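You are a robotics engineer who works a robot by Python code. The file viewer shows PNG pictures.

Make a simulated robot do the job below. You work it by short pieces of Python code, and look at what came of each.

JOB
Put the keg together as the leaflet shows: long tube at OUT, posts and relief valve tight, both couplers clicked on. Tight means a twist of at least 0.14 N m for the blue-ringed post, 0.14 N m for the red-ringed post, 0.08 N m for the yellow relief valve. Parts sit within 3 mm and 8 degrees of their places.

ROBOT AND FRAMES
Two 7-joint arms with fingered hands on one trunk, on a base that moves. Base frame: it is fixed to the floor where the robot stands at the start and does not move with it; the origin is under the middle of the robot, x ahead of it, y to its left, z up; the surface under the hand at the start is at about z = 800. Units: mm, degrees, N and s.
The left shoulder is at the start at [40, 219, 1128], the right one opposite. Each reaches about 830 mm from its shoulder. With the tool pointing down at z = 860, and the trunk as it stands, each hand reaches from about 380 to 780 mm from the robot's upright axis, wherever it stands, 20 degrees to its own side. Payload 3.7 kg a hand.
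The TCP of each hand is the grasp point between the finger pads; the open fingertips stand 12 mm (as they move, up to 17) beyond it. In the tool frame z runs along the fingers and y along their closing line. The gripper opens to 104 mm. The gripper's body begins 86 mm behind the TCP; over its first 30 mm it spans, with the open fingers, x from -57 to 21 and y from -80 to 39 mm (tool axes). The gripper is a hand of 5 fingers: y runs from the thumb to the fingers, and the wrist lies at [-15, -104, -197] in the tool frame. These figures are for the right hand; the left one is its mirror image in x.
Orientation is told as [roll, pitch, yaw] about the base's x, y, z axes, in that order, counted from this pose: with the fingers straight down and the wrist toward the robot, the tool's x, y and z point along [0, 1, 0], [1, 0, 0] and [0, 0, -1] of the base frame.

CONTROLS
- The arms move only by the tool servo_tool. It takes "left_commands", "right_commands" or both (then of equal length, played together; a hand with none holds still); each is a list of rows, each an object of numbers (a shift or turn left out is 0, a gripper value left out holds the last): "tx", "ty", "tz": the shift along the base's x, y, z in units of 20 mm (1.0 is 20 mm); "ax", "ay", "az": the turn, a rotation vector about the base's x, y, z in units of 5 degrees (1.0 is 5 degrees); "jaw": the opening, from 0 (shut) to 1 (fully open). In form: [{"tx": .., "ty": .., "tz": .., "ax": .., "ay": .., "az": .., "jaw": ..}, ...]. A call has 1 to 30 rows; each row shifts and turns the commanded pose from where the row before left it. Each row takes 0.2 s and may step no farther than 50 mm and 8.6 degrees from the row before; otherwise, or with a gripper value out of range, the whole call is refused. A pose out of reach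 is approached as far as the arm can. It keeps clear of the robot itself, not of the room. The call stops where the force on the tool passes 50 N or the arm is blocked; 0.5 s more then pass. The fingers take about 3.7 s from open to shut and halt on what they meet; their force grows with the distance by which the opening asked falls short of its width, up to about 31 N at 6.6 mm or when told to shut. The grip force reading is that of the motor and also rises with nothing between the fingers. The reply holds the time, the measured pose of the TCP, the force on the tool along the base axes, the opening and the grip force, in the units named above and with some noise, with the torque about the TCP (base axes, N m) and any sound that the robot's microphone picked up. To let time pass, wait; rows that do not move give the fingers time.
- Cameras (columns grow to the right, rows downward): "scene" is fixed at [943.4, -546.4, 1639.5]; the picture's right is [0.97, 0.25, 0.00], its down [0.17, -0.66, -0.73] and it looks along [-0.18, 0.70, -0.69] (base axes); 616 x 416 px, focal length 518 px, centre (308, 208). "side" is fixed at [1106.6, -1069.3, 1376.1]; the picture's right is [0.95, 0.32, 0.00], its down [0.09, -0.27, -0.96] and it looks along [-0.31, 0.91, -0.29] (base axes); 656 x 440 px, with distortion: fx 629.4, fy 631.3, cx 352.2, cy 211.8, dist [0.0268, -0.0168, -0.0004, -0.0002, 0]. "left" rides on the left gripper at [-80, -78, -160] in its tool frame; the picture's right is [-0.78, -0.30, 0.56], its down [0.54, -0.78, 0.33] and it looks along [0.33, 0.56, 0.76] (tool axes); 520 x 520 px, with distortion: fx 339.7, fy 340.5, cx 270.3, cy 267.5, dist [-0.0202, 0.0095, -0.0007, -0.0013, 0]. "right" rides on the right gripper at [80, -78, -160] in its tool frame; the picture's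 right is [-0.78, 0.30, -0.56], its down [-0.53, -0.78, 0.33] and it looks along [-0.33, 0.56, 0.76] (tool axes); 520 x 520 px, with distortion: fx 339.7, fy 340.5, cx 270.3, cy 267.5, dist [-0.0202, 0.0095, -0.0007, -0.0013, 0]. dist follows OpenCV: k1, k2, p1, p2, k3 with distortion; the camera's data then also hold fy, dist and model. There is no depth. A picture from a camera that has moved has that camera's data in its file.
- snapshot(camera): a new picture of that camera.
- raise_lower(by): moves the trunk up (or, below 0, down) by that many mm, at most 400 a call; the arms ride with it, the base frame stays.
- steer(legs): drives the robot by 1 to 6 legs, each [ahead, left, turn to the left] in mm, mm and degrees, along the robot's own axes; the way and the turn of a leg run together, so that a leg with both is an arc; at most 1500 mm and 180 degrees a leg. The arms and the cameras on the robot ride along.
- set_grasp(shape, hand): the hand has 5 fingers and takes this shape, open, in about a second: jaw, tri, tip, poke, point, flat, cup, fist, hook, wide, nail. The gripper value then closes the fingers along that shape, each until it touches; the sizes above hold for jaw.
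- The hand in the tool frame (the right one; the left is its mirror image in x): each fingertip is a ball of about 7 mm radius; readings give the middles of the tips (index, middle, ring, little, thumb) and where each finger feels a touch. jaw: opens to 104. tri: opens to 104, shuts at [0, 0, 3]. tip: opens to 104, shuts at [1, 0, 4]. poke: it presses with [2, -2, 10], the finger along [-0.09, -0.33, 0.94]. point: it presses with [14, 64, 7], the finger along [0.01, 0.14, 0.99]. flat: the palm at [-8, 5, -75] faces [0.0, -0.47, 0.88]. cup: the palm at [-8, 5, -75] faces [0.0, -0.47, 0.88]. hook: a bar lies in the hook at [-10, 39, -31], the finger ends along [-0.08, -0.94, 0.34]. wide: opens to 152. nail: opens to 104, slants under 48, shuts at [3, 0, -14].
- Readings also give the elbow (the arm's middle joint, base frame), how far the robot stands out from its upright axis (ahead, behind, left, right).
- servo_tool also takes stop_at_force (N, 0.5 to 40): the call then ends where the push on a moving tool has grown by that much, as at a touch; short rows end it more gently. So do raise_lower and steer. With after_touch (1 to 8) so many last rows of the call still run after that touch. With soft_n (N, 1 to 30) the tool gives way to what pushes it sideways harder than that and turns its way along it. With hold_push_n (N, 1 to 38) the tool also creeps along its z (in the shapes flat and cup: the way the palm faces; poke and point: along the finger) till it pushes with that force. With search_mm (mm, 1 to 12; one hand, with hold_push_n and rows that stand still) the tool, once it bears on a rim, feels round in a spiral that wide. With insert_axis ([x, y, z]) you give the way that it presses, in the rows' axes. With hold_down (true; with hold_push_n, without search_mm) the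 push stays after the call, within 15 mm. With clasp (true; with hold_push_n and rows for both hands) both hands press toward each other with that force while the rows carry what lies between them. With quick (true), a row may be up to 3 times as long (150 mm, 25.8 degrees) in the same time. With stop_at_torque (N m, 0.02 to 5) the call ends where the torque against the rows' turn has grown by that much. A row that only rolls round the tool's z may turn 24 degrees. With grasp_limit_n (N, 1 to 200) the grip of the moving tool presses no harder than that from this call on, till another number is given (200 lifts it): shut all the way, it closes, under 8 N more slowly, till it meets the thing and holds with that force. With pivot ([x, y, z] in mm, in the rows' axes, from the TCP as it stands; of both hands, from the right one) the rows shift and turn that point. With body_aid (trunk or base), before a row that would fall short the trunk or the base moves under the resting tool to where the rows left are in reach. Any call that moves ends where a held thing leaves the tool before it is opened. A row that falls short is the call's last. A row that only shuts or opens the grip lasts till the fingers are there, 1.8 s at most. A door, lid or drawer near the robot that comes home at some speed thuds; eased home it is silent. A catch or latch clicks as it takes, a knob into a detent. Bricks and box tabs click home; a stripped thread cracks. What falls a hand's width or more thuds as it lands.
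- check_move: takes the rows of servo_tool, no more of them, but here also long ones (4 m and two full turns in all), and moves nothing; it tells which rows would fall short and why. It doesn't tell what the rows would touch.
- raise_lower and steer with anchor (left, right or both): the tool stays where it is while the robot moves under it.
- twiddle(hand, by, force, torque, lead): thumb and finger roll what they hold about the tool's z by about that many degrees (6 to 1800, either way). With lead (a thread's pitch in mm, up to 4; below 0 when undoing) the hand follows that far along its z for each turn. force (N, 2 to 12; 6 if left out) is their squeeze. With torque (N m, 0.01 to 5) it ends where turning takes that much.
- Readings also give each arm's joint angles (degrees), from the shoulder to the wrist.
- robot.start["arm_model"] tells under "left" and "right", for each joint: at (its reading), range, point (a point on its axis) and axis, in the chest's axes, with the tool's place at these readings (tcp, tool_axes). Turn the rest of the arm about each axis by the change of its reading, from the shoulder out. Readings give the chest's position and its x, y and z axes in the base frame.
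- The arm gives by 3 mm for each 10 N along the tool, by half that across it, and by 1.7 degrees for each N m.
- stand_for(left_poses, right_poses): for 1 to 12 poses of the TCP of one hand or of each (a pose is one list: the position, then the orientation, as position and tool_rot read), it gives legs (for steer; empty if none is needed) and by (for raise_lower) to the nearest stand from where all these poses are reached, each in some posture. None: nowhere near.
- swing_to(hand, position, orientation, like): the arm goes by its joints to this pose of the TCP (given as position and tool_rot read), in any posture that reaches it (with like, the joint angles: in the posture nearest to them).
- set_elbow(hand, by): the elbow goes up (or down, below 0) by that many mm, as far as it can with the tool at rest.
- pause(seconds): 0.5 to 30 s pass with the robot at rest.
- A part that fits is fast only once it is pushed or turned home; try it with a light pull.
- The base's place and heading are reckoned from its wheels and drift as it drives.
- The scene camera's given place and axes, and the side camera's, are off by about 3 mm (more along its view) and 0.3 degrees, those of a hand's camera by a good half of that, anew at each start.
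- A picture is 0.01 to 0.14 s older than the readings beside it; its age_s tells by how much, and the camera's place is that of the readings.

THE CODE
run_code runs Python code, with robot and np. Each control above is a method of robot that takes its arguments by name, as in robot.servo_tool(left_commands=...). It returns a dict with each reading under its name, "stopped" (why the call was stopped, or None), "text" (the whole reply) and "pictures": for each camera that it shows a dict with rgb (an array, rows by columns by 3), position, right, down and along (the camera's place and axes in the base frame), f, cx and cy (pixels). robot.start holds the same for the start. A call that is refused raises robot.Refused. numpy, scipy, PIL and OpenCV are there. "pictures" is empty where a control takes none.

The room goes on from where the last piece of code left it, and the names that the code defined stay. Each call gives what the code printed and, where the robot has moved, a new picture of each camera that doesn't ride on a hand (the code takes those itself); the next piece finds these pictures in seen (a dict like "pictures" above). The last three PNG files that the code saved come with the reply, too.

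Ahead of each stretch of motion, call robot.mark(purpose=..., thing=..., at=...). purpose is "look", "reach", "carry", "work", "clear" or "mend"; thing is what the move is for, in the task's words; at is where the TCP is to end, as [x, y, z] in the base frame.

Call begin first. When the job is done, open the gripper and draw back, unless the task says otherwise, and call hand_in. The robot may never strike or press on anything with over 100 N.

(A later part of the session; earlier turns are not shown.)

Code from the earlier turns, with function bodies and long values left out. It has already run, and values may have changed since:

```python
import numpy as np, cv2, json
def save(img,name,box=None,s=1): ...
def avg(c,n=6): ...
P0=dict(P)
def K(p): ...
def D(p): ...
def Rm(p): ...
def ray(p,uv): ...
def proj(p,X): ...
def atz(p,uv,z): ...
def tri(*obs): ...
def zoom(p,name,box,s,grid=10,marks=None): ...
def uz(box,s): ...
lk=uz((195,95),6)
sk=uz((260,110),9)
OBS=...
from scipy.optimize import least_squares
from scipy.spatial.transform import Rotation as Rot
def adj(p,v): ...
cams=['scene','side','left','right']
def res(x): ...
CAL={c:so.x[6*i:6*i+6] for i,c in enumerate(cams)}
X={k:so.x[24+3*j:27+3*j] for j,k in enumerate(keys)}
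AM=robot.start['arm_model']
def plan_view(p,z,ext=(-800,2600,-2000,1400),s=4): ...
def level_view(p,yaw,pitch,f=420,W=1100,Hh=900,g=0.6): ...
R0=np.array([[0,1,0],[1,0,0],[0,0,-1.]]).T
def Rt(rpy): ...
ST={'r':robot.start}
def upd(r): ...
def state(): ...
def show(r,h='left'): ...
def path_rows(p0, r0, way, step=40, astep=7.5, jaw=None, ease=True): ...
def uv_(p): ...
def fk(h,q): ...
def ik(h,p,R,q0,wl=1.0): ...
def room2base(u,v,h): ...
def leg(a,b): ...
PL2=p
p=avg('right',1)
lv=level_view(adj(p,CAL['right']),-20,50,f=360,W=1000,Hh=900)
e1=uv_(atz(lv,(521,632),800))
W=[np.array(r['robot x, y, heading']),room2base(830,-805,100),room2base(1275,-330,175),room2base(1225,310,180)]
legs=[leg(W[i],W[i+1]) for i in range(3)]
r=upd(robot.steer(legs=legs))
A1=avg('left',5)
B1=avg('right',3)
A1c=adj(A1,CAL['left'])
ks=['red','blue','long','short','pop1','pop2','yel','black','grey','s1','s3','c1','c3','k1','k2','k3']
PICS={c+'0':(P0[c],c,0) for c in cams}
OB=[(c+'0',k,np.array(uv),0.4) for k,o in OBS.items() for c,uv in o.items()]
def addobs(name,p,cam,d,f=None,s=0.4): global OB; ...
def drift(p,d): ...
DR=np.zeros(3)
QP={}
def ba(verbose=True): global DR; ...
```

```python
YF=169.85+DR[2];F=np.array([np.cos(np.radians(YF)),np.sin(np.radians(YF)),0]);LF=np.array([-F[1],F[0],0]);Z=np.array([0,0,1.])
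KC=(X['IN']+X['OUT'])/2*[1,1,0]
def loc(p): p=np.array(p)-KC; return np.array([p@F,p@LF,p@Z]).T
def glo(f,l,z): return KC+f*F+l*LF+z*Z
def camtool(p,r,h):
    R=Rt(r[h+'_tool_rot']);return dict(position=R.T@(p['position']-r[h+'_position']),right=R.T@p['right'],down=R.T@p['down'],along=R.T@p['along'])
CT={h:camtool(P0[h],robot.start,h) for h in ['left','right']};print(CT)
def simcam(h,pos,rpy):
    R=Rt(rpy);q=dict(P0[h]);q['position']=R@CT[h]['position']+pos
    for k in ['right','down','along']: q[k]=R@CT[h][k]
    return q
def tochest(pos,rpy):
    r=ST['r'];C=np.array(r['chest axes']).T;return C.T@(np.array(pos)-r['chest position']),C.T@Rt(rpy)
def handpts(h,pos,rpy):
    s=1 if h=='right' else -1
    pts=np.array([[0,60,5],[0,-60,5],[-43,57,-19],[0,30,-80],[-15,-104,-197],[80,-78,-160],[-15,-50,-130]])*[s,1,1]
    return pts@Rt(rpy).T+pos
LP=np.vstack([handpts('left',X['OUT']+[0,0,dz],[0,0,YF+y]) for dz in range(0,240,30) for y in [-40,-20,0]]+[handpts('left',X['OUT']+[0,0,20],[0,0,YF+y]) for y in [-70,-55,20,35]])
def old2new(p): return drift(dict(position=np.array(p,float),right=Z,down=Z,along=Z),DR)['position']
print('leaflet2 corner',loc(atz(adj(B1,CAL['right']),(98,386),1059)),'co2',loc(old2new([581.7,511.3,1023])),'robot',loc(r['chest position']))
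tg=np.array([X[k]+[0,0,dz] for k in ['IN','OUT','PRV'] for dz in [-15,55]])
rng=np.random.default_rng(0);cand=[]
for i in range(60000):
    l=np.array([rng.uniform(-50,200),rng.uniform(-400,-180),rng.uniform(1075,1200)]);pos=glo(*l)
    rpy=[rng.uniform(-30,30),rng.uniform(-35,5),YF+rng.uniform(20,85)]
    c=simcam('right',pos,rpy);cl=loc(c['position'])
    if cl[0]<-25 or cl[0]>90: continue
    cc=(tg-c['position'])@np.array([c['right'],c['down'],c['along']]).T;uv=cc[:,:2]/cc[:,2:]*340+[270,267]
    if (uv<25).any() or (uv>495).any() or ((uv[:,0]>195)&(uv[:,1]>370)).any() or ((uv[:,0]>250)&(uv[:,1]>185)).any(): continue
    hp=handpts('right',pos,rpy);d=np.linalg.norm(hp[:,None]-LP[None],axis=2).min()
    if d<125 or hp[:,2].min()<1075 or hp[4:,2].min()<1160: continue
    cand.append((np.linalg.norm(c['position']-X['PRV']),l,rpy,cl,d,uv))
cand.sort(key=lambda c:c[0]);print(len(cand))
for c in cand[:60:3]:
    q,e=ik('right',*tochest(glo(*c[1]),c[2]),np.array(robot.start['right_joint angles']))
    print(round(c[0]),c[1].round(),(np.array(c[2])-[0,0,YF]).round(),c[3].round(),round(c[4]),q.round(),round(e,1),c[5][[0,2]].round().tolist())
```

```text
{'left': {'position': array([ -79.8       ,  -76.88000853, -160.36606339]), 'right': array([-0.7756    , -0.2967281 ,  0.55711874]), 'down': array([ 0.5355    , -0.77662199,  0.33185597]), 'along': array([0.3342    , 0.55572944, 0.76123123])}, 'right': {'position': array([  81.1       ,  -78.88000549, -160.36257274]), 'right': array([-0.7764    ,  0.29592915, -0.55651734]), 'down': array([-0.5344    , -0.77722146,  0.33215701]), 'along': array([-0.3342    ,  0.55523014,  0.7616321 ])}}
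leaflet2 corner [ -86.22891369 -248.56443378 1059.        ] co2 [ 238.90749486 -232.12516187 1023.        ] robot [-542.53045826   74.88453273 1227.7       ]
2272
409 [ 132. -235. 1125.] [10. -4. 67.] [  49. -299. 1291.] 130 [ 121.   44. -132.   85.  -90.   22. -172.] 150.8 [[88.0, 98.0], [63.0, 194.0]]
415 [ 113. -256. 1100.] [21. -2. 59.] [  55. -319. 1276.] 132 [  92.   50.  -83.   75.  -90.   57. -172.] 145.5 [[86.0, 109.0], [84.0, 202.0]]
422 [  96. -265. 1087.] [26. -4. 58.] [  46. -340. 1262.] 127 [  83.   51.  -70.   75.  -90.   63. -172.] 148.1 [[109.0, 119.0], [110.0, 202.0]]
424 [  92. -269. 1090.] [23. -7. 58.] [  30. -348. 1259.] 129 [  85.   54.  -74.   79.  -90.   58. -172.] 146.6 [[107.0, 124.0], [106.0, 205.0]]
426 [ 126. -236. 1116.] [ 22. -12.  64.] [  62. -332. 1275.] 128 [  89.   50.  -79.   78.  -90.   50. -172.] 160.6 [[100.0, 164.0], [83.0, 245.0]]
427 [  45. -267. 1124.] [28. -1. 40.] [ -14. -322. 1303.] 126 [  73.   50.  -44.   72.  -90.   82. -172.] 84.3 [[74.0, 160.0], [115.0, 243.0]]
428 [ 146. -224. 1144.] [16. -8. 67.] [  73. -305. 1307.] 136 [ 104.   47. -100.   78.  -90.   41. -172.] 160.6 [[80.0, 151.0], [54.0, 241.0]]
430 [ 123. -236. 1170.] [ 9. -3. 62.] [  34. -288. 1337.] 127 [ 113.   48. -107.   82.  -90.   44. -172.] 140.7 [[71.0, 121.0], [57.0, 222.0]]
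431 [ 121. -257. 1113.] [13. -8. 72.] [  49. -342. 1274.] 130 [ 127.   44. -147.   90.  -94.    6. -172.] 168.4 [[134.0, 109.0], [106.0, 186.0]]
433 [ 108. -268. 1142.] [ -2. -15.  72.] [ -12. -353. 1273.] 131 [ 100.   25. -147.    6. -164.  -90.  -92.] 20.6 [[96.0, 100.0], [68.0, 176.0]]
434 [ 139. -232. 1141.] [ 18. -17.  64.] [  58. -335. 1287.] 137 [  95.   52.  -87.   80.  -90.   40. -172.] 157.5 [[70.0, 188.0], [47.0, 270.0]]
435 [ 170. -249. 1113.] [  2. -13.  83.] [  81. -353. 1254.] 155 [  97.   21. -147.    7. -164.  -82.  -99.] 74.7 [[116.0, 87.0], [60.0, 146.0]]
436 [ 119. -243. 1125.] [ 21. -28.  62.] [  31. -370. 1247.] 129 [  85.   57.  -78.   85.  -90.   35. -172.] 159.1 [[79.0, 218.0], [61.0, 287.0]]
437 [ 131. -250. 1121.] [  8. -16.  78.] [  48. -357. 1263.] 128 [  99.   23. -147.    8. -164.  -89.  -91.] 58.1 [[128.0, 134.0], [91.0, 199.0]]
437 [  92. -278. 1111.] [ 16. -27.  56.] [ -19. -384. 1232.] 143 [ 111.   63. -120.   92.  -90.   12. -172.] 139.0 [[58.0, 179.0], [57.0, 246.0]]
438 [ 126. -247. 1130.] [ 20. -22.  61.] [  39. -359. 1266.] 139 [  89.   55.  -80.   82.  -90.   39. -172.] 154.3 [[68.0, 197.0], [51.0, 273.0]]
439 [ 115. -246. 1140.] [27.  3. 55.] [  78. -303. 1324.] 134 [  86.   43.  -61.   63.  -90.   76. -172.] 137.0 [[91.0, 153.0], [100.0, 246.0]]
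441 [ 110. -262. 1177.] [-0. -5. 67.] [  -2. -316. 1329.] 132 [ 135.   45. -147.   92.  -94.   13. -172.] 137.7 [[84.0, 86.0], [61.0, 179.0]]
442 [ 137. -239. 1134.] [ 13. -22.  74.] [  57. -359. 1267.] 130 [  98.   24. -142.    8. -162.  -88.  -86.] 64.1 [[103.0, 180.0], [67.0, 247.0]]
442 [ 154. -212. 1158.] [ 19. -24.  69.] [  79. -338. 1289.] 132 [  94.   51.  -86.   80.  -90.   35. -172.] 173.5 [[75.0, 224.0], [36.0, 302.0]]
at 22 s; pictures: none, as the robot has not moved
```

```python
from scipy.optimize import minimize
C=np.array(r['chest axes']).T;CP=np.array(r['chest position'])
def fkw(h,q):
    p,R,pts=fk(h,q);return C@p+CP,Rot.from_matrix(C@R@R0.T).as_euler('xyz',degrees=True),pts@C.T+CP
LPo=np.vstack([handpts('left',X['OUT']+[0,0,dz],[0,0,YF-25])[3:] for dz in [10,30,60]])
rg=np.array(AM['right']['range'])
def obs_res(q,info=False):
    pos,rpy,pts=fkw('right',q);c=simcam('right',pos,rpy)
    cc=(tg-c['position'])@np.array([c['right'],c['down'],c['along']]).T;uv=cc[:,:2]/np.maximum(cc[:,2:],20)*340+[270,267]
    hp=handpts('right',pos,rpy);d=np.linalg.norm(hp[:,None]-LP[None],axis=2).min(1)
    ln=X['OUT']-c['position'];ln/=np.linalg.norm(ln);oc=np.linalg.norm(np.cross(LPo-c['position'],ln),axis=1).min()
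    pl=lambda x:np.maximum(x,0)
    if info: return loc(pos).round(),(rpy-[0,0,YF]).round(),loc(c['position']).round(),d.round(),round(oc),uv.round().tolist(),loc(pts[3]).round(),np.linalg.norm(c['position']-X['PRV'])
    return np.r_[np.linalg.norm(c['position']-X['PRV'])*.05,pl(25-uv).ravel(),pl(uv[:,0]-200),pl(uv[:,1]-490),pl(120-d),pl(1095-hp[:,2]),pl(1170-hp[4:,2]),pl(1170-pts[3,2]),pl(65-oc),pl(rg[:,0]+8-q)*3,pl(q-rg[:,1]+8)*3]
outs=[]
for i in range(6):
    s=least_squares(obs_res,np.array(robot.start['right_joint angles'])+rng.normal(0,12,7),max_nfev=80)
    outs.append(s);print(round(s.cost),s.x.round(),*obs_res(s.x,True))
```

```text
286 [  72.   44.  -40.   39.  -68.   73. -164.] [  91. -284. 1136.] [67. 10. -5.] [  27. -395. 1285.] [204. 118. 230. 229. 283. 236. 232.] 65 [[83.0, 456.0], [25.0, 451.0], [156.0, 472.0], [96.0, 468.0], [104.0, 490.0], [40.0, 489.0]] [-289. -364. 1170.] 477.06455829907503
735 [ 124.   28.  -44.   56. -108.  102. -146.] [ -39. -147. 1530.] [ 23. -15.  -1.] [-161. -132. 1682.] [182. 123. 189. 228. 316. 275. 250.] 48 [[62.0, 450.0], [56.0, 434.0], [142.0, 478.0], [144.0, 465.0], [93.0, 481.0], [90.0, 467.0]] [-289. -289. 1402.] 686.5627499349661
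205 [ 105.   87.  -96.  114.  -77.   58. -162.] [-133. -257. 1099.] [  20.   -0. -348.] [-215. -251. 1278.] [124. 183. 153. 119. 250. 170. 197.] 65 [[47.0, 96.0], [25.0, 25.0], [155.0, 165.0], [153.0, 106.0], [81.0, 138.0], [64.0, 71.0]] [-489. -462. 1236.] 404.4741505487217
248 [ 147.   90. -137.  113.  -69.   56. -116.] [-126. -235. 1137.] [ 52.  24. -19.] [-157. -305. 1318.] [119. 120. 162. 151. 270. 175. 211.] 71 [[78.0, 288.0], [24.0, 276.0], [167.0, 261.0], [123.0, 242.0], [118.0, 295.0], [66.0, 282.0]] [-504. -463. 1231.] 444.69780144566954
189 [ 107.   81. -102.  107.  -36.   78.  -94.] [-197. -164. 1159.] [81. 76.  7.] [ -96. -297. 1262.] [119. 120. 161. 134. 234. 148. 180.] 70 [[84.0, 104.0], [25.0, 126.0], [150.0, 24.0], [81.0, 39.0], [127.0, 97.0], [67.0, 121.0]] [-458. -458. 1244.] 387.71966076935814
206 [ 121.   63. -135.   77.  -14.   96. -122.] [-157. -222. 1160.] [ 124.   76. -300.] [ -23. -345. 1232.] [119. 119. 162. 152. 257. 168. 195.] 71 [[81.0, 73.0], [25.0, 102.0], [150.0, 25.0], [82.0, 57.0], [125.0, 82.0], [67.0, 114.0]] [-381. -427. 1295.] 403.510508142373
at 22 s; pictures: none, as the robot has not moved
```

```python
def obs2(q):
    pos,rpy,pts=fkw('right',q);c=simcam('right',pos,rpy)
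    return np.r_[obs_res(q),max(0,-70-loc(c['position'])[0])*.5,max(0,abs(rpy[1])-25)]
for q00 in [outs[0].x,outs[2].x,(outs[0].x+outs[3].x)/2]:
    s=least_squares(obs2,q00,max_nfev=80);print(round(s.cost),s.x.round(),*obs_res(s.x,True))
```

```text
286 [  72.   44.  -40.   39.  -68.   73. -164.] [  91. -284. 1136.] [67. 10. -5.] [  27. -395. 1285.] [204. 118. 230. 229. 283. 236. 232.] 65 [[83.0, 456.0], [25.0, 451.0], [156.0, 472.0], [96.0, 468.0], [104.0, 490.0], [40.0, 489.0]] [-289. -364. 1170.] 477.0643542292391
231 [  67.   55.  -37.   74.  -81.   99. -164.] [ -65. -266. 1122.] [  36.   19. -343.] [ -73. -300. 1315.] [119. 142. 155. 120. 251. 150. 182.] 61 [[72.0, 142.0], [25.0, 96.0], [162.0, 194.0], [129.0, 155.0], [98.0, 183.0], [53.0, 142.0]] [-340. -405. 1170.] 421.05415108082485
235 [  89.   64.  -74.   75.  -63.   88. -164.] [ -77. -265. 1126.] [  37.   23. -344.] [ -73. -298. 1319.] [120. 142. 155. 120. 252. 148. 183.] 61 [[74.0, 133.0], [25.0, 89.0], [167.0, 182.0], [133.0, 144.0], [103.0, 173.0], [56.0, 134.0]] [-363. -426. 1231.] 422.6254259256391
at 22 s; pictures: none, as the robot has not moved
```

```python
def cur(h='left'): r=ST['r'];return np.array(r[h+'_position']),np.array(r[h+'_tool_rot'])
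def fitrows(p0,r0,way,n,jaw=None):
    k=1.0
    while True:
        rows=path_rows(p0,r0,way,step=45*k,astep=8*k,jaw=jaw)
        if len(rows)>=n: return rows
        k*=0.98
OBSP=(glo(-65,-275,1140),[34,20,YF+15])
rr_=path_rows(*cur('right'),[OBSP])
YW=YF-20
tgt=X['long']+[0,0,45]
lr_=fitrows(*cur(),[(tgt,[0,0,YW])],len(rr_),jaw=0.33)
ck=robot.check_move(left_commands=lr_,right_commands=rr_);print(len(lr_),len(rr_),ck['text'])
if 'every row is in reach' in ck['text']:
    robot.mark(purpose='reach',thing='long tube',at=(X['long']+[0,0,-6]).round(1).tolist())
    r=upd(robot.set_grasp(shape='tip',hand='left'));show(r)
    r=upd(robot.servo_tool(left_commands=lr_,right_commands=rr_));print(r['text'],tgt)
    A2=avg('left',6);B2=avg('right',6);save(A2,'a.png',s=2);save(B2,'b.png',s=2)
```

```text
14 14 every row is in reach
left fingertips at the last pose, as now bent (base frame): [[555.0, -129.0, 1056.0], [546.0, -143.0, 1055.0], [537.0, -158.0, 1059.0], [533.0, -172.0, 1078.0], [655.0, -189.0, 1057.0]]
right fingertips at the last pose, as now bent (base frame): [[790.0, 481.0, 1121.0], [791.0, 494.0, 1111.0], [791.0, 511.0, 1105.0], [788.0, 534.0, 1113.0], [900.0, 500.0, 1159.0]]
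t 22.9 stopped None {'position': [714.2, -43.8, 1248.3], 'tool_rot': [0.1, 0.1, 170.2], 'ft_force': [-0.5, -0.7, -0.1], 'ft_torque': [-0.04, 0.0, 0.02], 'finger_gap': 97.8, 'grasp_force': 0.0, 'shape': 'tip', 'fingertips': [[0.6, 58.1, 2.1], [9.1, -4.5, -41.7], [24.5, -7.7, -49.8], [37.4, -8.4, -55.6], [-0.1, -58.8, 2.3]], 'joint angles': [91.2, 39.0, -47.6, 95.6, 63.3, -108.4, 41.8], 'elbow': [909.4, -271.5, 1249.9]} {'trunk travel left (down, up)': [-465.0, 6.0], 'robot x, y, heading': [1269.4, 80.4, 169.9], 'chest position': [1268.8, 81.1, 1226.5]}
time_s: 26.6
left_position: [602.4, -160.8, 1058.7]
left_tool_rot: [0.2, -0.1, 152.0]
left_ft_force: [-0.1, 0.2, -0.4]
left_ft_torque: [0.01, -0.01, -0.03]
left_finger_gap: 33.0
left_grasp_force: 0.1
left_shape: tip
left_fingertips: [[0.4, 24.6, 4.0], [8.6, -3.9, -46.8], [24.7, -7.9, -55.2], [35.8, -8.2, -62.2], [-0.1, -25.4, 2.9]]
left_joint angles: [69.2, 49.5, -47.6, 73.2, 70.4, -73.0, -3.5]
left_elbow: [948.4, -325.0, 1162.9]
right_position: [845.6, 494.6, 1139.7]
right_tool_rot: [34.2, 19.8, -172.9]
right_ft_force: [-0.2, -0.1, 0.4]
right_ft_torque: [-0.01, 0.0, 0.0]
right_finger_gap: 103.5
right_grasp_force: 0.1
right_shape: jaw
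right_fingertips: [[5.5, 58.8, 3.6], [-11.0, 58.8, 4.1], [-27.2, 58.8, 0.6], [-43.1, 57.5, -19.5], [-0.5, -58.8, 2.8]]
right_joint angles: [114.1, 63.0, -108.6, 73.5, -50.6, 79.0, -172.3]
right_elbow: [1171.4, 599.0, 1289.0]
left joints allow a turn about the tool's z of: [50.0, -130.0]
right joints allow a turn about the tool's z of: [110.0, 0.0]
trunk travel left (down, up): [-465.0, 6.0]
robot x, y, heading: [1269.4, 80.4, 169.9]
stands out: [666.0, 293.0, 525.0, 560.0]
chest position: [1268.7, 81.1, 1226.7]
chest axes: [[-0.9854, 0.1703, -0.0026], [-0.1703, -0.9854, 0.0003], [-0.0025, 0.0007, 1.0]] [ 601.28918806 -161.27094983 1056.30247642]
at 27 s; pictures: scene, side, a.png, b.png
```

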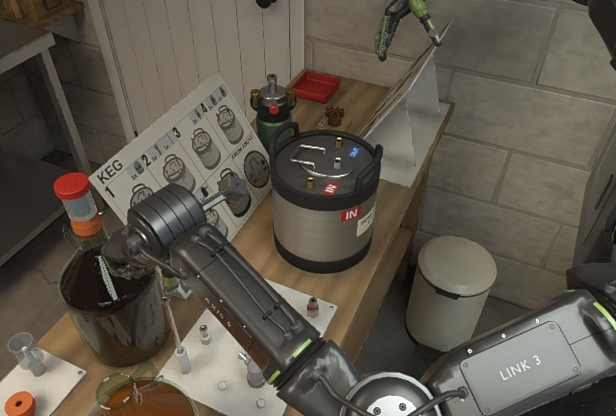

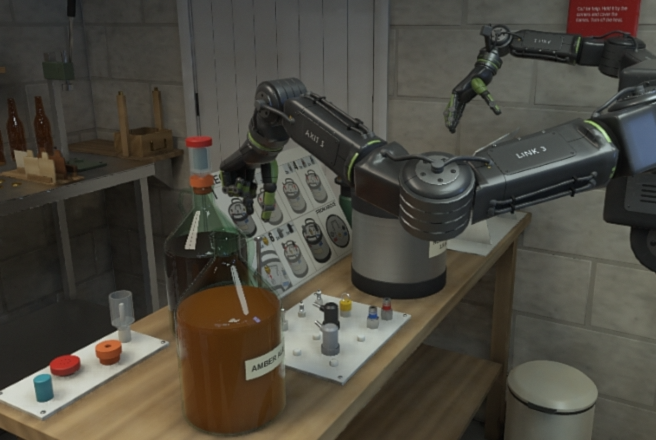

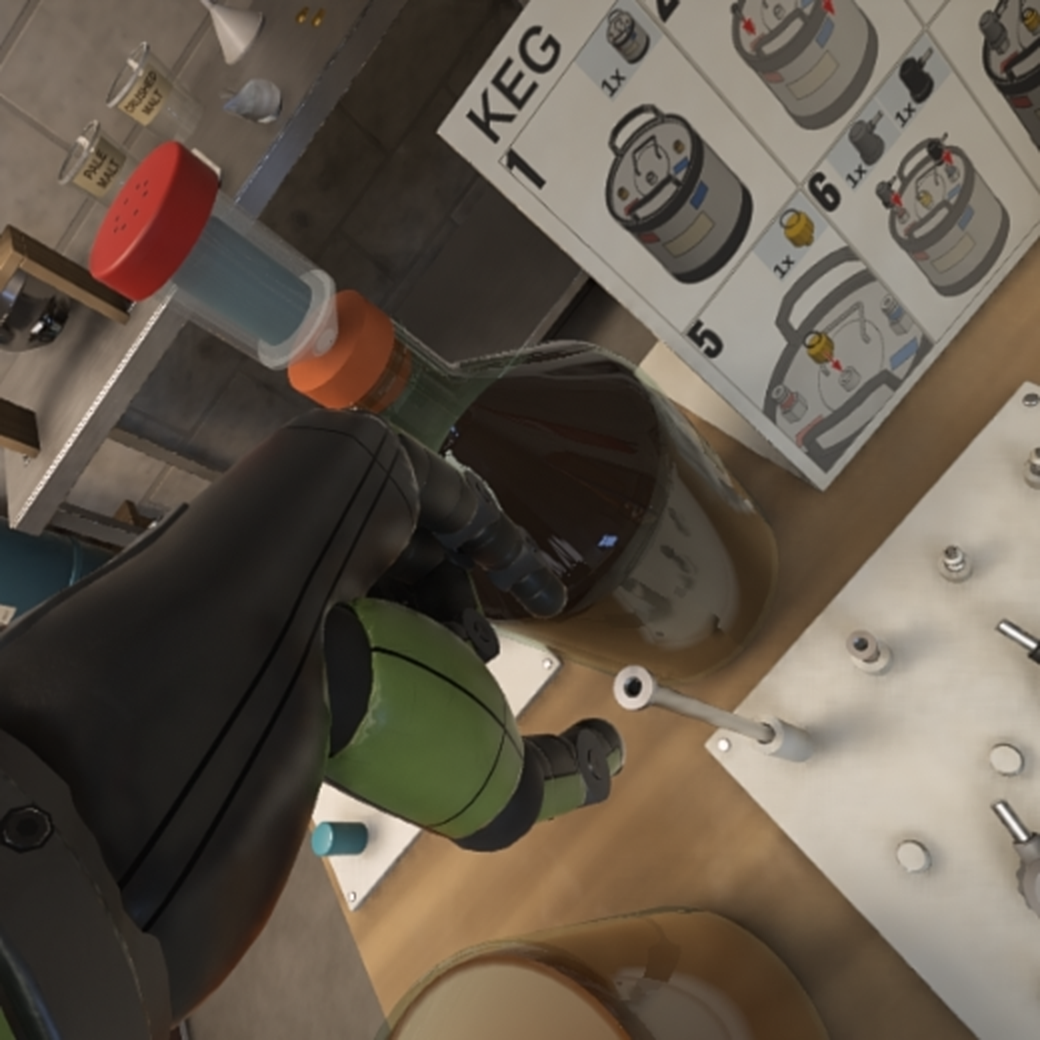

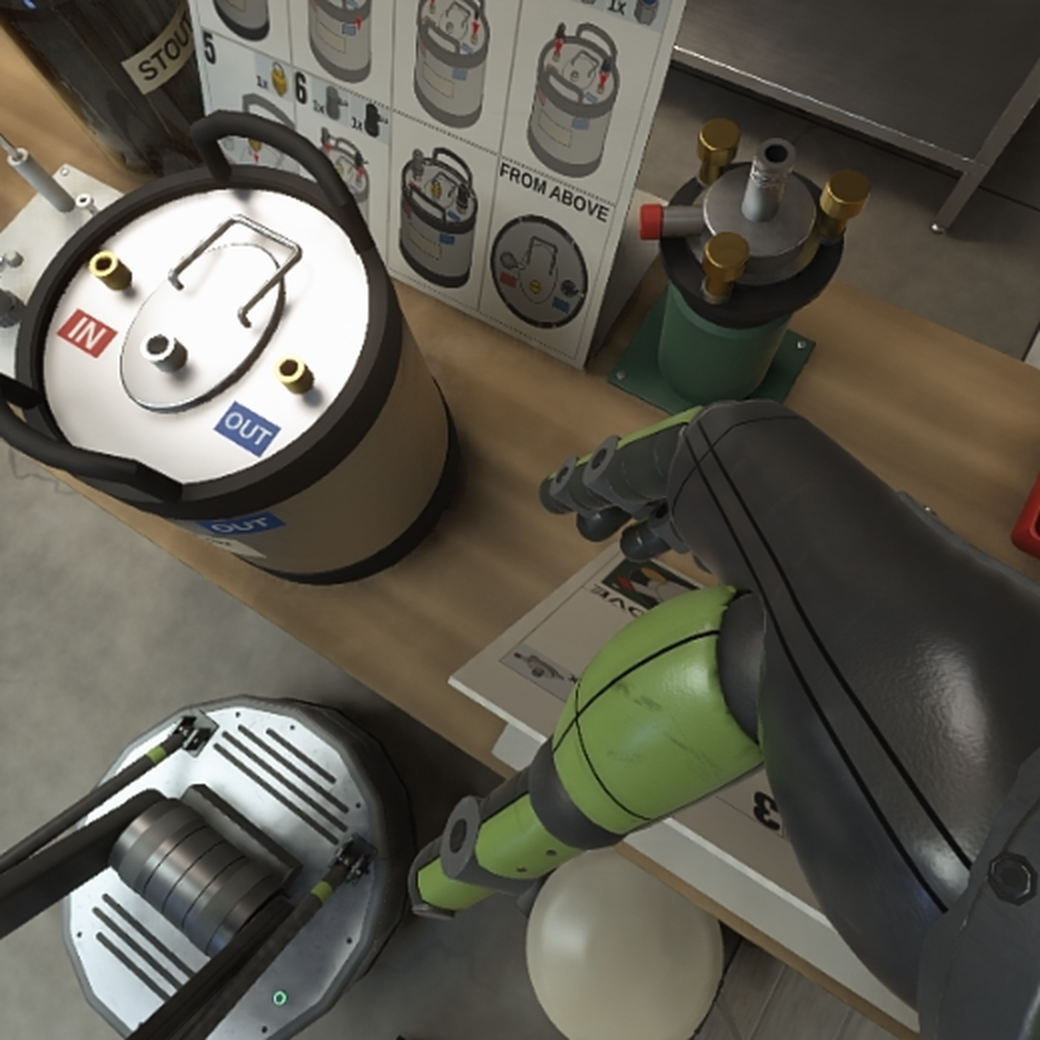

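```python
def cal(p,h): return adj(p,CAL[h])
allX=lambda:[X[k] for k in X]
def tipsw(r=None):
    r=r or ST['r'];return np.array(r['left_fingertips'])[[0,4]]@Rt(r['left_tool_rot']).T+r['left_position']
zoom(A2,'a.png',(250,180,520,440),5,marks=proj(cal(A2,'left'),allX()+list(tipsw())))
zoom(B2,'b.png',(0,60,170,240),7,marks=proj(cal(B2,'right'),allX()))
zoom(B2,'c.png',(170,0,340,185),7,grid=0)
ps=[robot.snapshot(camera='left')['pictures']['left'] for i in range(8)]
print(np.array([p['position'] for p in ps]), np.array([p['along'] for p in ps]))
```

```text
[[ 709.5 -126.3 1219.2]
 [ 709.5 -126.3 1219.2]
 [ 709.5 -126.3 1219.2]
 [ 709.5 -126.3 1219.2]
 [ 709.5 -126.3 1219.2]
 [ 709.5 -126.3 1219.2]
 [ 709.5 -126.3 1219.2]
 [ 709.5 -126.3 1219.2]] [[-0.6498 -0.035  -0.7593]
 [-0.6498 -0.035  -0.7593]
 [-0.6498 -0.035  -0.7593]
 [-0.6498 -0.035  -0.7593]
 [-0.6498 -0.035  -0.7593]
 [-0.6498 -0.035  -0.7593]
 [-0.6498 -0.035  -0.7593]
 [-0.6498 -0.035  -0.7593]]
at 27 s; pictures: a.png, b.png, c.png
```

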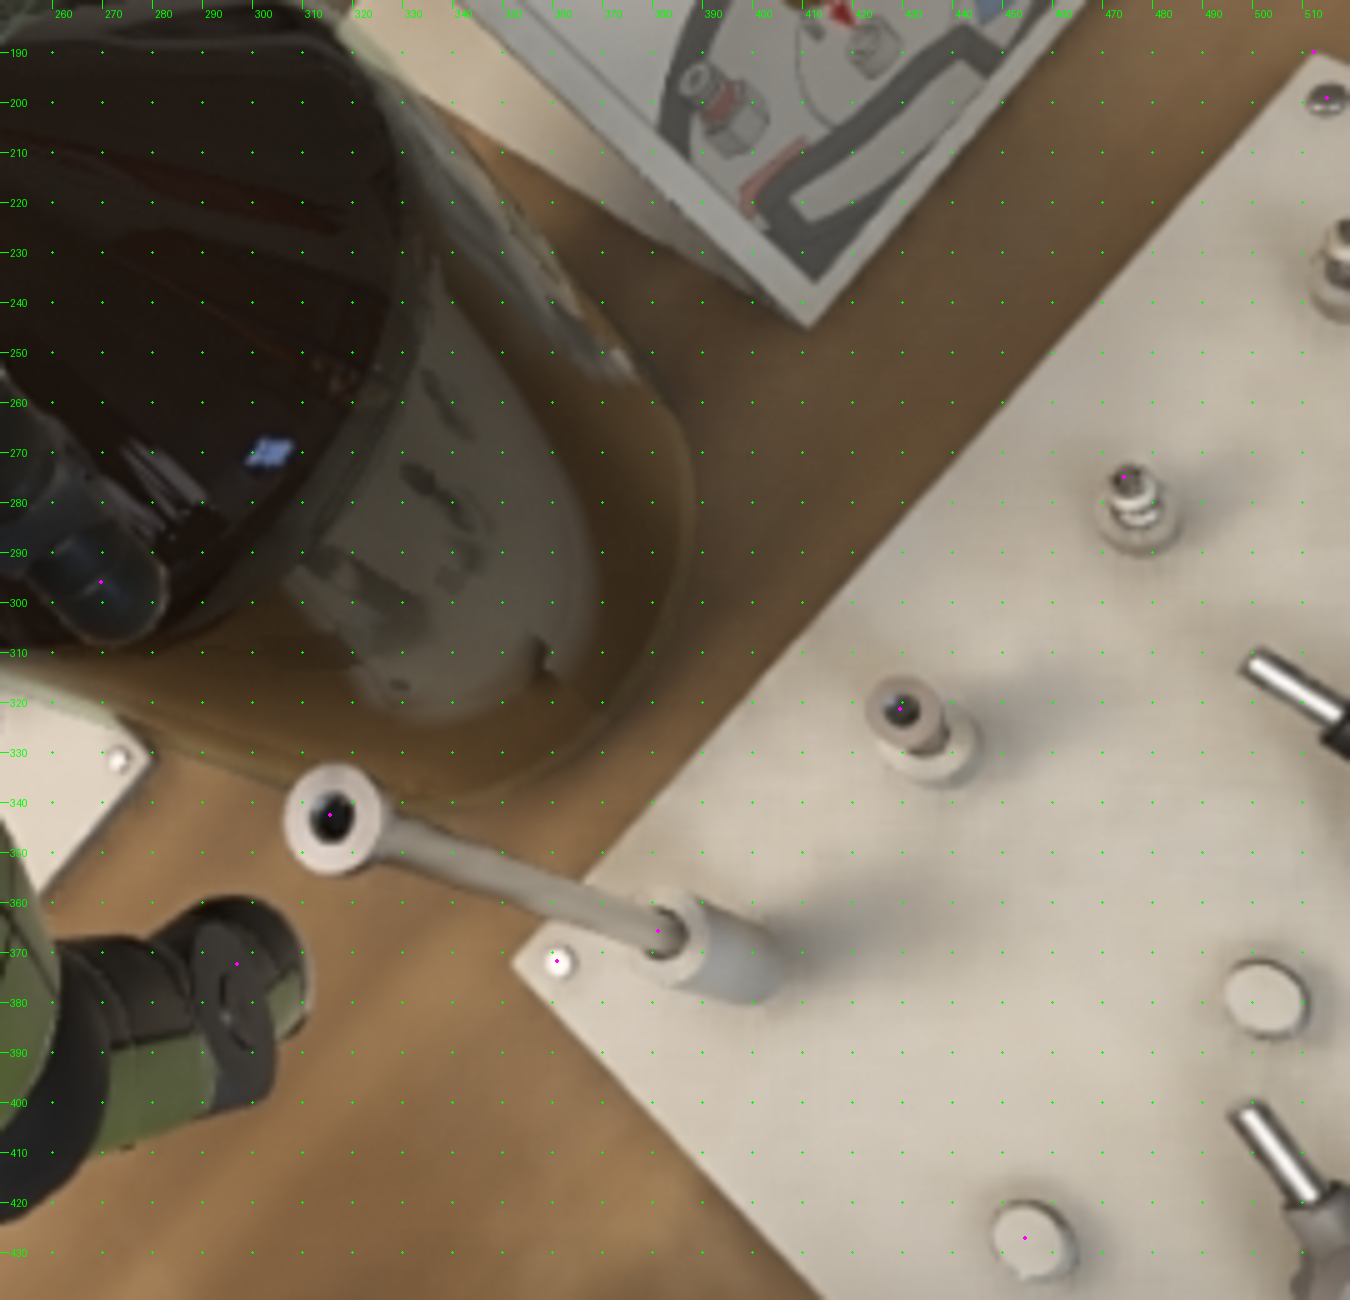

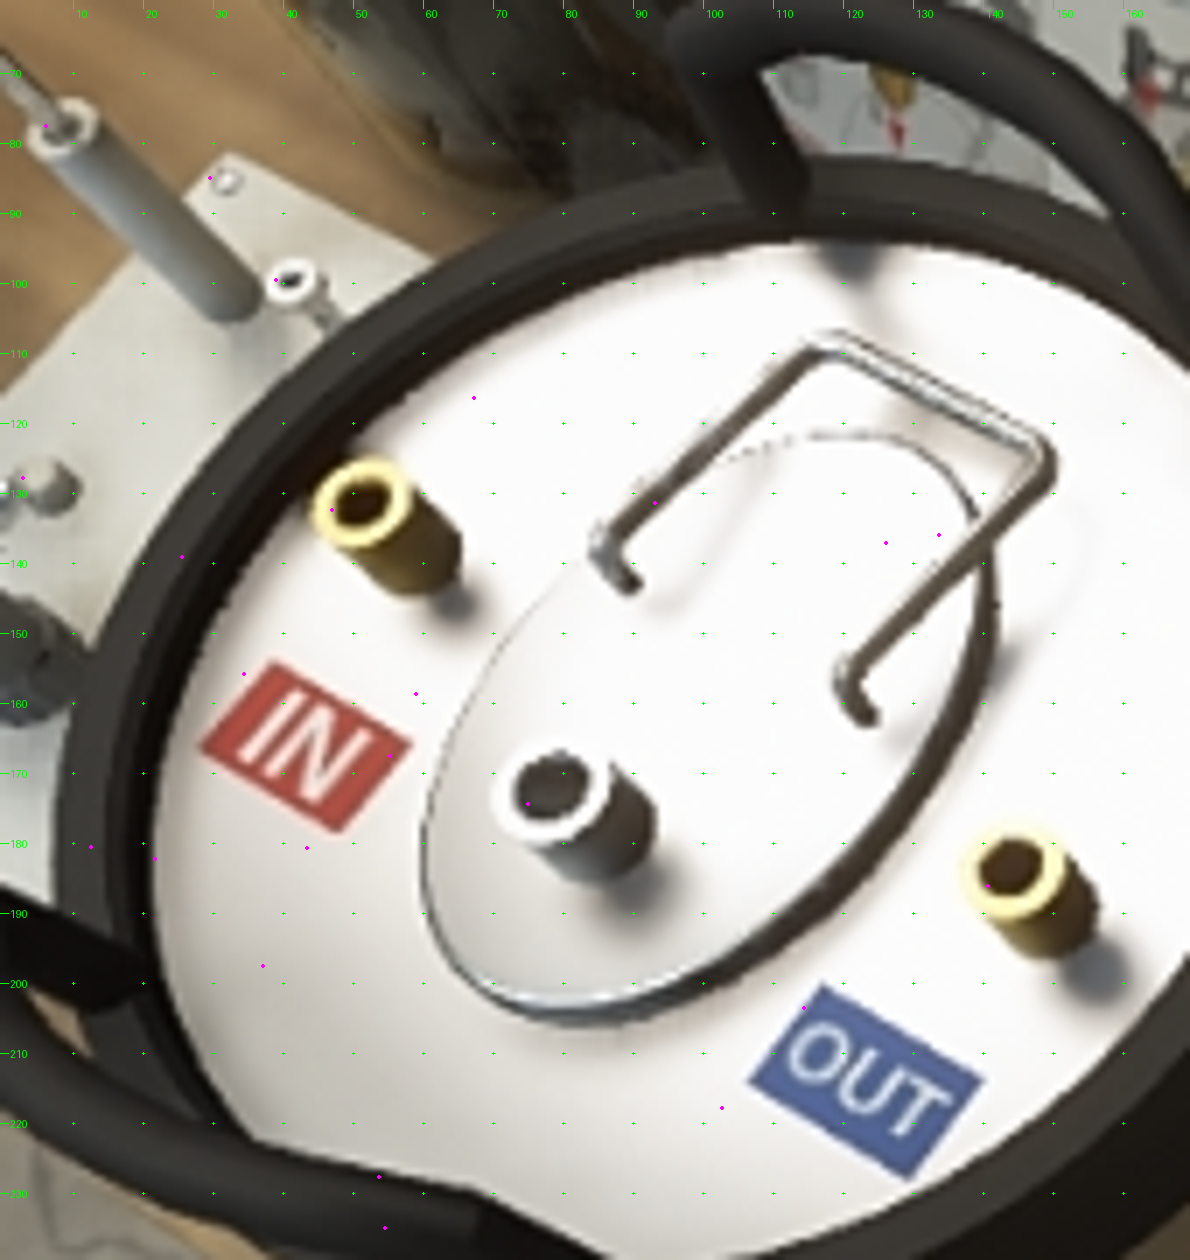

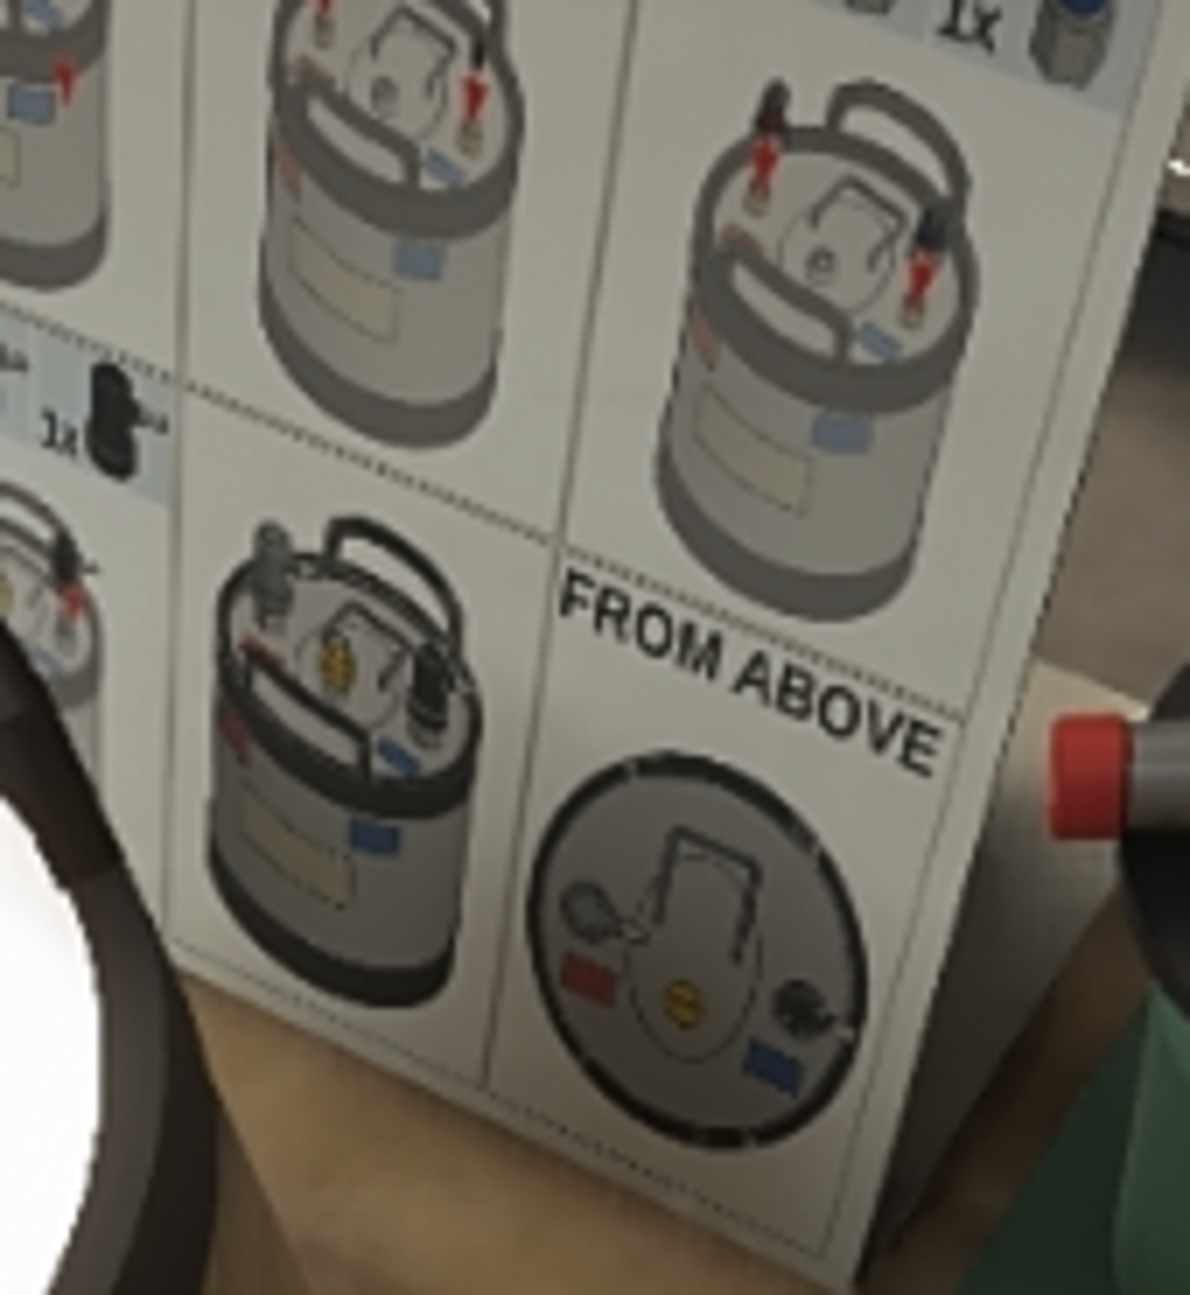

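```python
addobs('A2',A2,'left',dict(long=(333,818),short=(902,711),holder=(661,934),s4=(558,962),s1=(1329,99),k3=(1028,1238),pop1=(1127,479),c1=(1314,52)),uz((250,180),5),s=.3)
addobs('B2',B2,'right',dict(IN=(360,502),OUT=(1012,866),PRV=(551,787),holder=(62,127),short=(290,279),s4=(227,181),inl1=(413,744),inl2=(339,835),inl4=(273,660),outl=(822,984),outl2=(747,1082),outl3=(985,1080),outl4=(909,1181)),uz((0,60),7),s=.3)
OB+= [('scene0','outl3',np.array(sk(838,323)),.5),('scene0','outl4',np.array(sk(922,345)),.5),('left0','outl3',np.array(lk(150,658)),.5),('left0','outl4',np.array(lk(141,595)),.5)]
for k in ['outl3','outl4']: X[k]=X['outl'].copy()
OB=[(o[0],o[1],o[2],0.8 if (o[1] in('IN','OUT','PRV','pop1','pop2','yel') and o[0].endswith('0')) else o[3]) for o in OB]
ba(['long','short','holder','IN','OUT','PRV','inl1','inl2','inl4','outl','outl2','outl3','outl4','c1','c2','c3','pop1'])
POSES=[]
for p,pos,rpy in [(P0['left'],robot.start['left_position'],robot.start['left_tool_rot']),(PL2,[179.3,-327,1248.3],[0,0,79.5]),(A1,[713.4,-45.8,1246.3],[0,.1,170.2]),(A1,[714.2,-43.8,1248.3],[.1,.1,170.2]),(A2,r['left_position'],r['left_tool_rot'])]:
    POSES.append((Rm(p)@(np.array(pos)-p['position']),Rm(p)@Rt(rpy)))
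RC=Rot.from_matrix([q[1] for q in POSES]).mean().as_matrix();print(RC,[(-RC.T@q[0]).round(1) for q in POSES])
```

```text
cost 27.7 118 drift [-28.57 -13.08   2.43] {'scene': [-0.06, 0.3, 3.03, -0.09, -0.18, 0.37], 'side': [-0.44, 0.88, 1.19, 0.27, -0.03, -0.01], 'left': [-0.72, 0.49, 2.74, 0.16, -0.01, 0.16], 'right': [0.11, 0.42, 1.13, 0.05, -0.09, 0.01]}
IN [ 729.6  159.9 1016.5] {'scene0': [0.2, 0.3], 'side0': [-0.2, 0.1], 'left0': [-0.2, 0.3], 'B2': [-0.0, -0.0]}
OUT [ 747.8  298.7 1016.1] {'scene0': [-0.0, 0.5], 'side0': [-0.3, -0.6], 'left0': [-0.1, 0.1], 'B2': [-0.0, 0.0]}
PRV [ 764.5  225.8 1021.2] {'scene0': [0.0, 0.5], 'side0': [-0.5, 0.0], 'left0': [-0.3, -0.5], 'B2': [0.0, 0.0]}
c1 [593.4  81.3 804.2] {'scene0': [-0.2, 0.0], 'left0': [-0.0, -0.0], 'A1': [-0.1, -0.1], 'A2': [0.1, 0.0]}
c2 [821.3  50.3 803.5] {'scene0': [0.0, -0.5], 'side0': [0.0, 0.0], 'left0': [-0.1, 0.0], 'right0': [0.2, 0.2]}
c3 [ 783.5 -226.5  804. ] {'side0': [-0.5, 0.0], 'right0': [0.0, -0.2], 'A1': [0.1, 0.1]}
holder [ 600.4 -161.5  865.2] {'scene0': [0.4, -0.2], 'right0': [-0.0, 0.1], 'A1': [-0.1, 0.3], 'A2': [-0.1, -0.1], 'B2': [0.0, 0.1]}
inl1 [ 760.8  180.7 1002.6] {'scene0': [0.2, 0.1], 'left0': [-0.0, -0.2], 'B2': [0.1, -0.1]}
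inl2 [ 780.3  178.7 1003.1] {'scene0': [-0.1, 0.3], 'left0': [-0.2, 0.3], 'B2': [-0.1, 0.0]}
inl4 [ 756.3  146.7 1002. ] {'scene0': [-0.1, -0.2], 'left0': [0.1, 0.3], 'B2': [-0.1, 0.1]}
long [ 600.4 -161.5 1009.3] {'scene0': [-0.1, 0.1], 'right0': [-0.1, -0.1], 'A1': [0.1, 0.1], 'A2': [-0.0, 0.0]}
outl [ 772.6  269.9 1001.6] {'scene0': [-0.0, -0.3], 'left0': [0.2, -0.4], 'B2': [0.1, 0.0]}
outl2 [ 792.1  267.4 1001.9] {'scene0': [-0.3, -0.2], 'left0': [0.1, 0.0], 'B2': [-0.0, 0.1]}
outl3 [ 777.3  303.8 1002.5] {'B2': [-0.0, -0.0], 'scene0': [0.1, 0.3], 'left0': [-0.2, 0.1]}
outl4 [ 796.8  301.4 1003. ] {'B2': [-0.1, 0.0], 'scene0': [-0.2, 0.0], 'left0': [-0.1, 0.2]}
pop1 [617.9 -32.5 836.3] {'scene0': [0.1, -0.3], 'side0': [0.6, 1.0], 'right0': [0.6, 0.0], 'A1': [-0.1, -0.1], 'A2': [-0.0, -0.1]}
short [609.2 -97.1 845.1] {'scene0': [0.1, 0.1], 'right0': [0.3, -0.1], 'A1': [-0.1, -0.1], 'A2': [-0.0, -0.1], 'B2': [0.1, -0.0]}
[[-0.77630564 -0.29680884  0.55610616]
 [ 0.5351193  -0.77657718  0.33252851]
 [ 0.33316196  0.5557269   0.76168939]] [array([ -79.6,  -76.9, -160.5]), array([ -80.1,  -78.6, -159.9]), array([ -79.4,  -79.6, -162.6]), array([ -77.3,  -79.2, -160.6]), array([ -80.1,  -78. , -161. ])]
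at 27 s; pictures: none, as the robot has not moved
```

```python
def tcp_from(p):
    R=Rm(p).T@RC;return p['position']+R@np.array([80,78,160.3]),Rot.from_matrix(R@R0.T).as_euler('xyz',degrees=True)
def cur(h='left'):
    if h=='left': return tcp_from(robot.snapshot(camera='left')['pictures']['left'])
    r=ST['r'];return np.array(r[h+'_position']),np.array(r[h+'_tool_rot'])
def brief(r):
    p,o=cur()
    extra=[l for l in r['text'].split('\n') if not l.startswith(('right','left_position','left_tool_rot','left_ft_force:','left_ft_torque:','left_finger_gap','left_grasp_force','left_shape','left_fingertips','left_joint','left_elbow','trunk','robot x','stands','chest','time_s'))]
    print('t',r['time_s'],'stop',r['stopped'],'tcp',p.round(1),o.round(2),'F',r['left_ft_force'],'T',r['left_ft_torque'],'gap',r['left_finger_gap'],'grip',r['left_grasp_force'],'tips',r['left_fingertips'][0],r['left_fingertips'][4],'q',r['left_joint angles'],'elbow',loc(r['left_elbow']).round(),extra)
def move(way,jaw=None,step=40,astep=7.5,ease=True,check=False,**kw):
    if isinstance(way,tuple): way=[way]
    rows=path_rows(*cur(),way,step=step,astep=astep,jaw=jaw,ease=ease)
    if check:
        ck=robot.check_move(left_commands=rows)['text'];assert 'every row is in reach' in ck,ck
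    r=upd(robot.servo_tool(left_commands=rows,**kw));print('aim',np.round(way[-1][0],1),len(rows),end=' ');brief(r);return r
def rows_(rows,**kw):
    r=upd(robot.servo_tool(left_commands=rows,**kw));brief(r);return r
def d_(d,**k): return dict(tx=float(d[0]/20),ty=float(d[1]/20),tz=float(d[2]/20),**k)
def intool(Xw,p):
    t,o=tcp_from(p);return (np.array(Xw)-t)@Rt(o)
def fromtool(Xt,p):
    t,o=tcp_from(p);return np.array(Xt)@Rt(o).T+t
def tipsw(p): return fromtool(np.array(ST['r']['left_fingertips'])[[0,4]],p)
print(cur())
OW=[0,0,YW]
move((np.r_[X['long'][:2],1000.5],OW),step=20,jaw=0.26)
A3=avg('left',5)
zoom(A3,'a.png',(220,260,420,400),6,marks=proj(cal(A3,'left'),[X['long'],X['holder']]+list(tipsw(A3))))
zoom(avg('side',4),'b.png',(210,170,320,290),8)
```

```text
(array([ 602.48150253, -160.70576135, 1059.37705175]), array([ 2.34070526e-01, -1.09156287e-01,  1.51975436e+02]))
aim [ 600.4 -161.5 1000.5] 4 t 28.4 stop None tcp [ 599.8 -162.1 1002.9] [8.0000e-02 4.0000e-02 1.5206e+02] F [0.2, 0.9, -0.8] T [-0.04, -0.02, -0.04] gap 25.3 grip 0.0 tips [0.6, 20.0, 3.4] [-0.2, -21.0, 3.3] q [62.7, 49.3, -47.7, 72.4, 69.3, -66.6, -4.7] elbow [-291.  518. 1140.] ["left joints allow a turn about the tool's z of: [50.0, -130.0]"]
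at 28 s; pictures: scene, side, a.png, b.png
```

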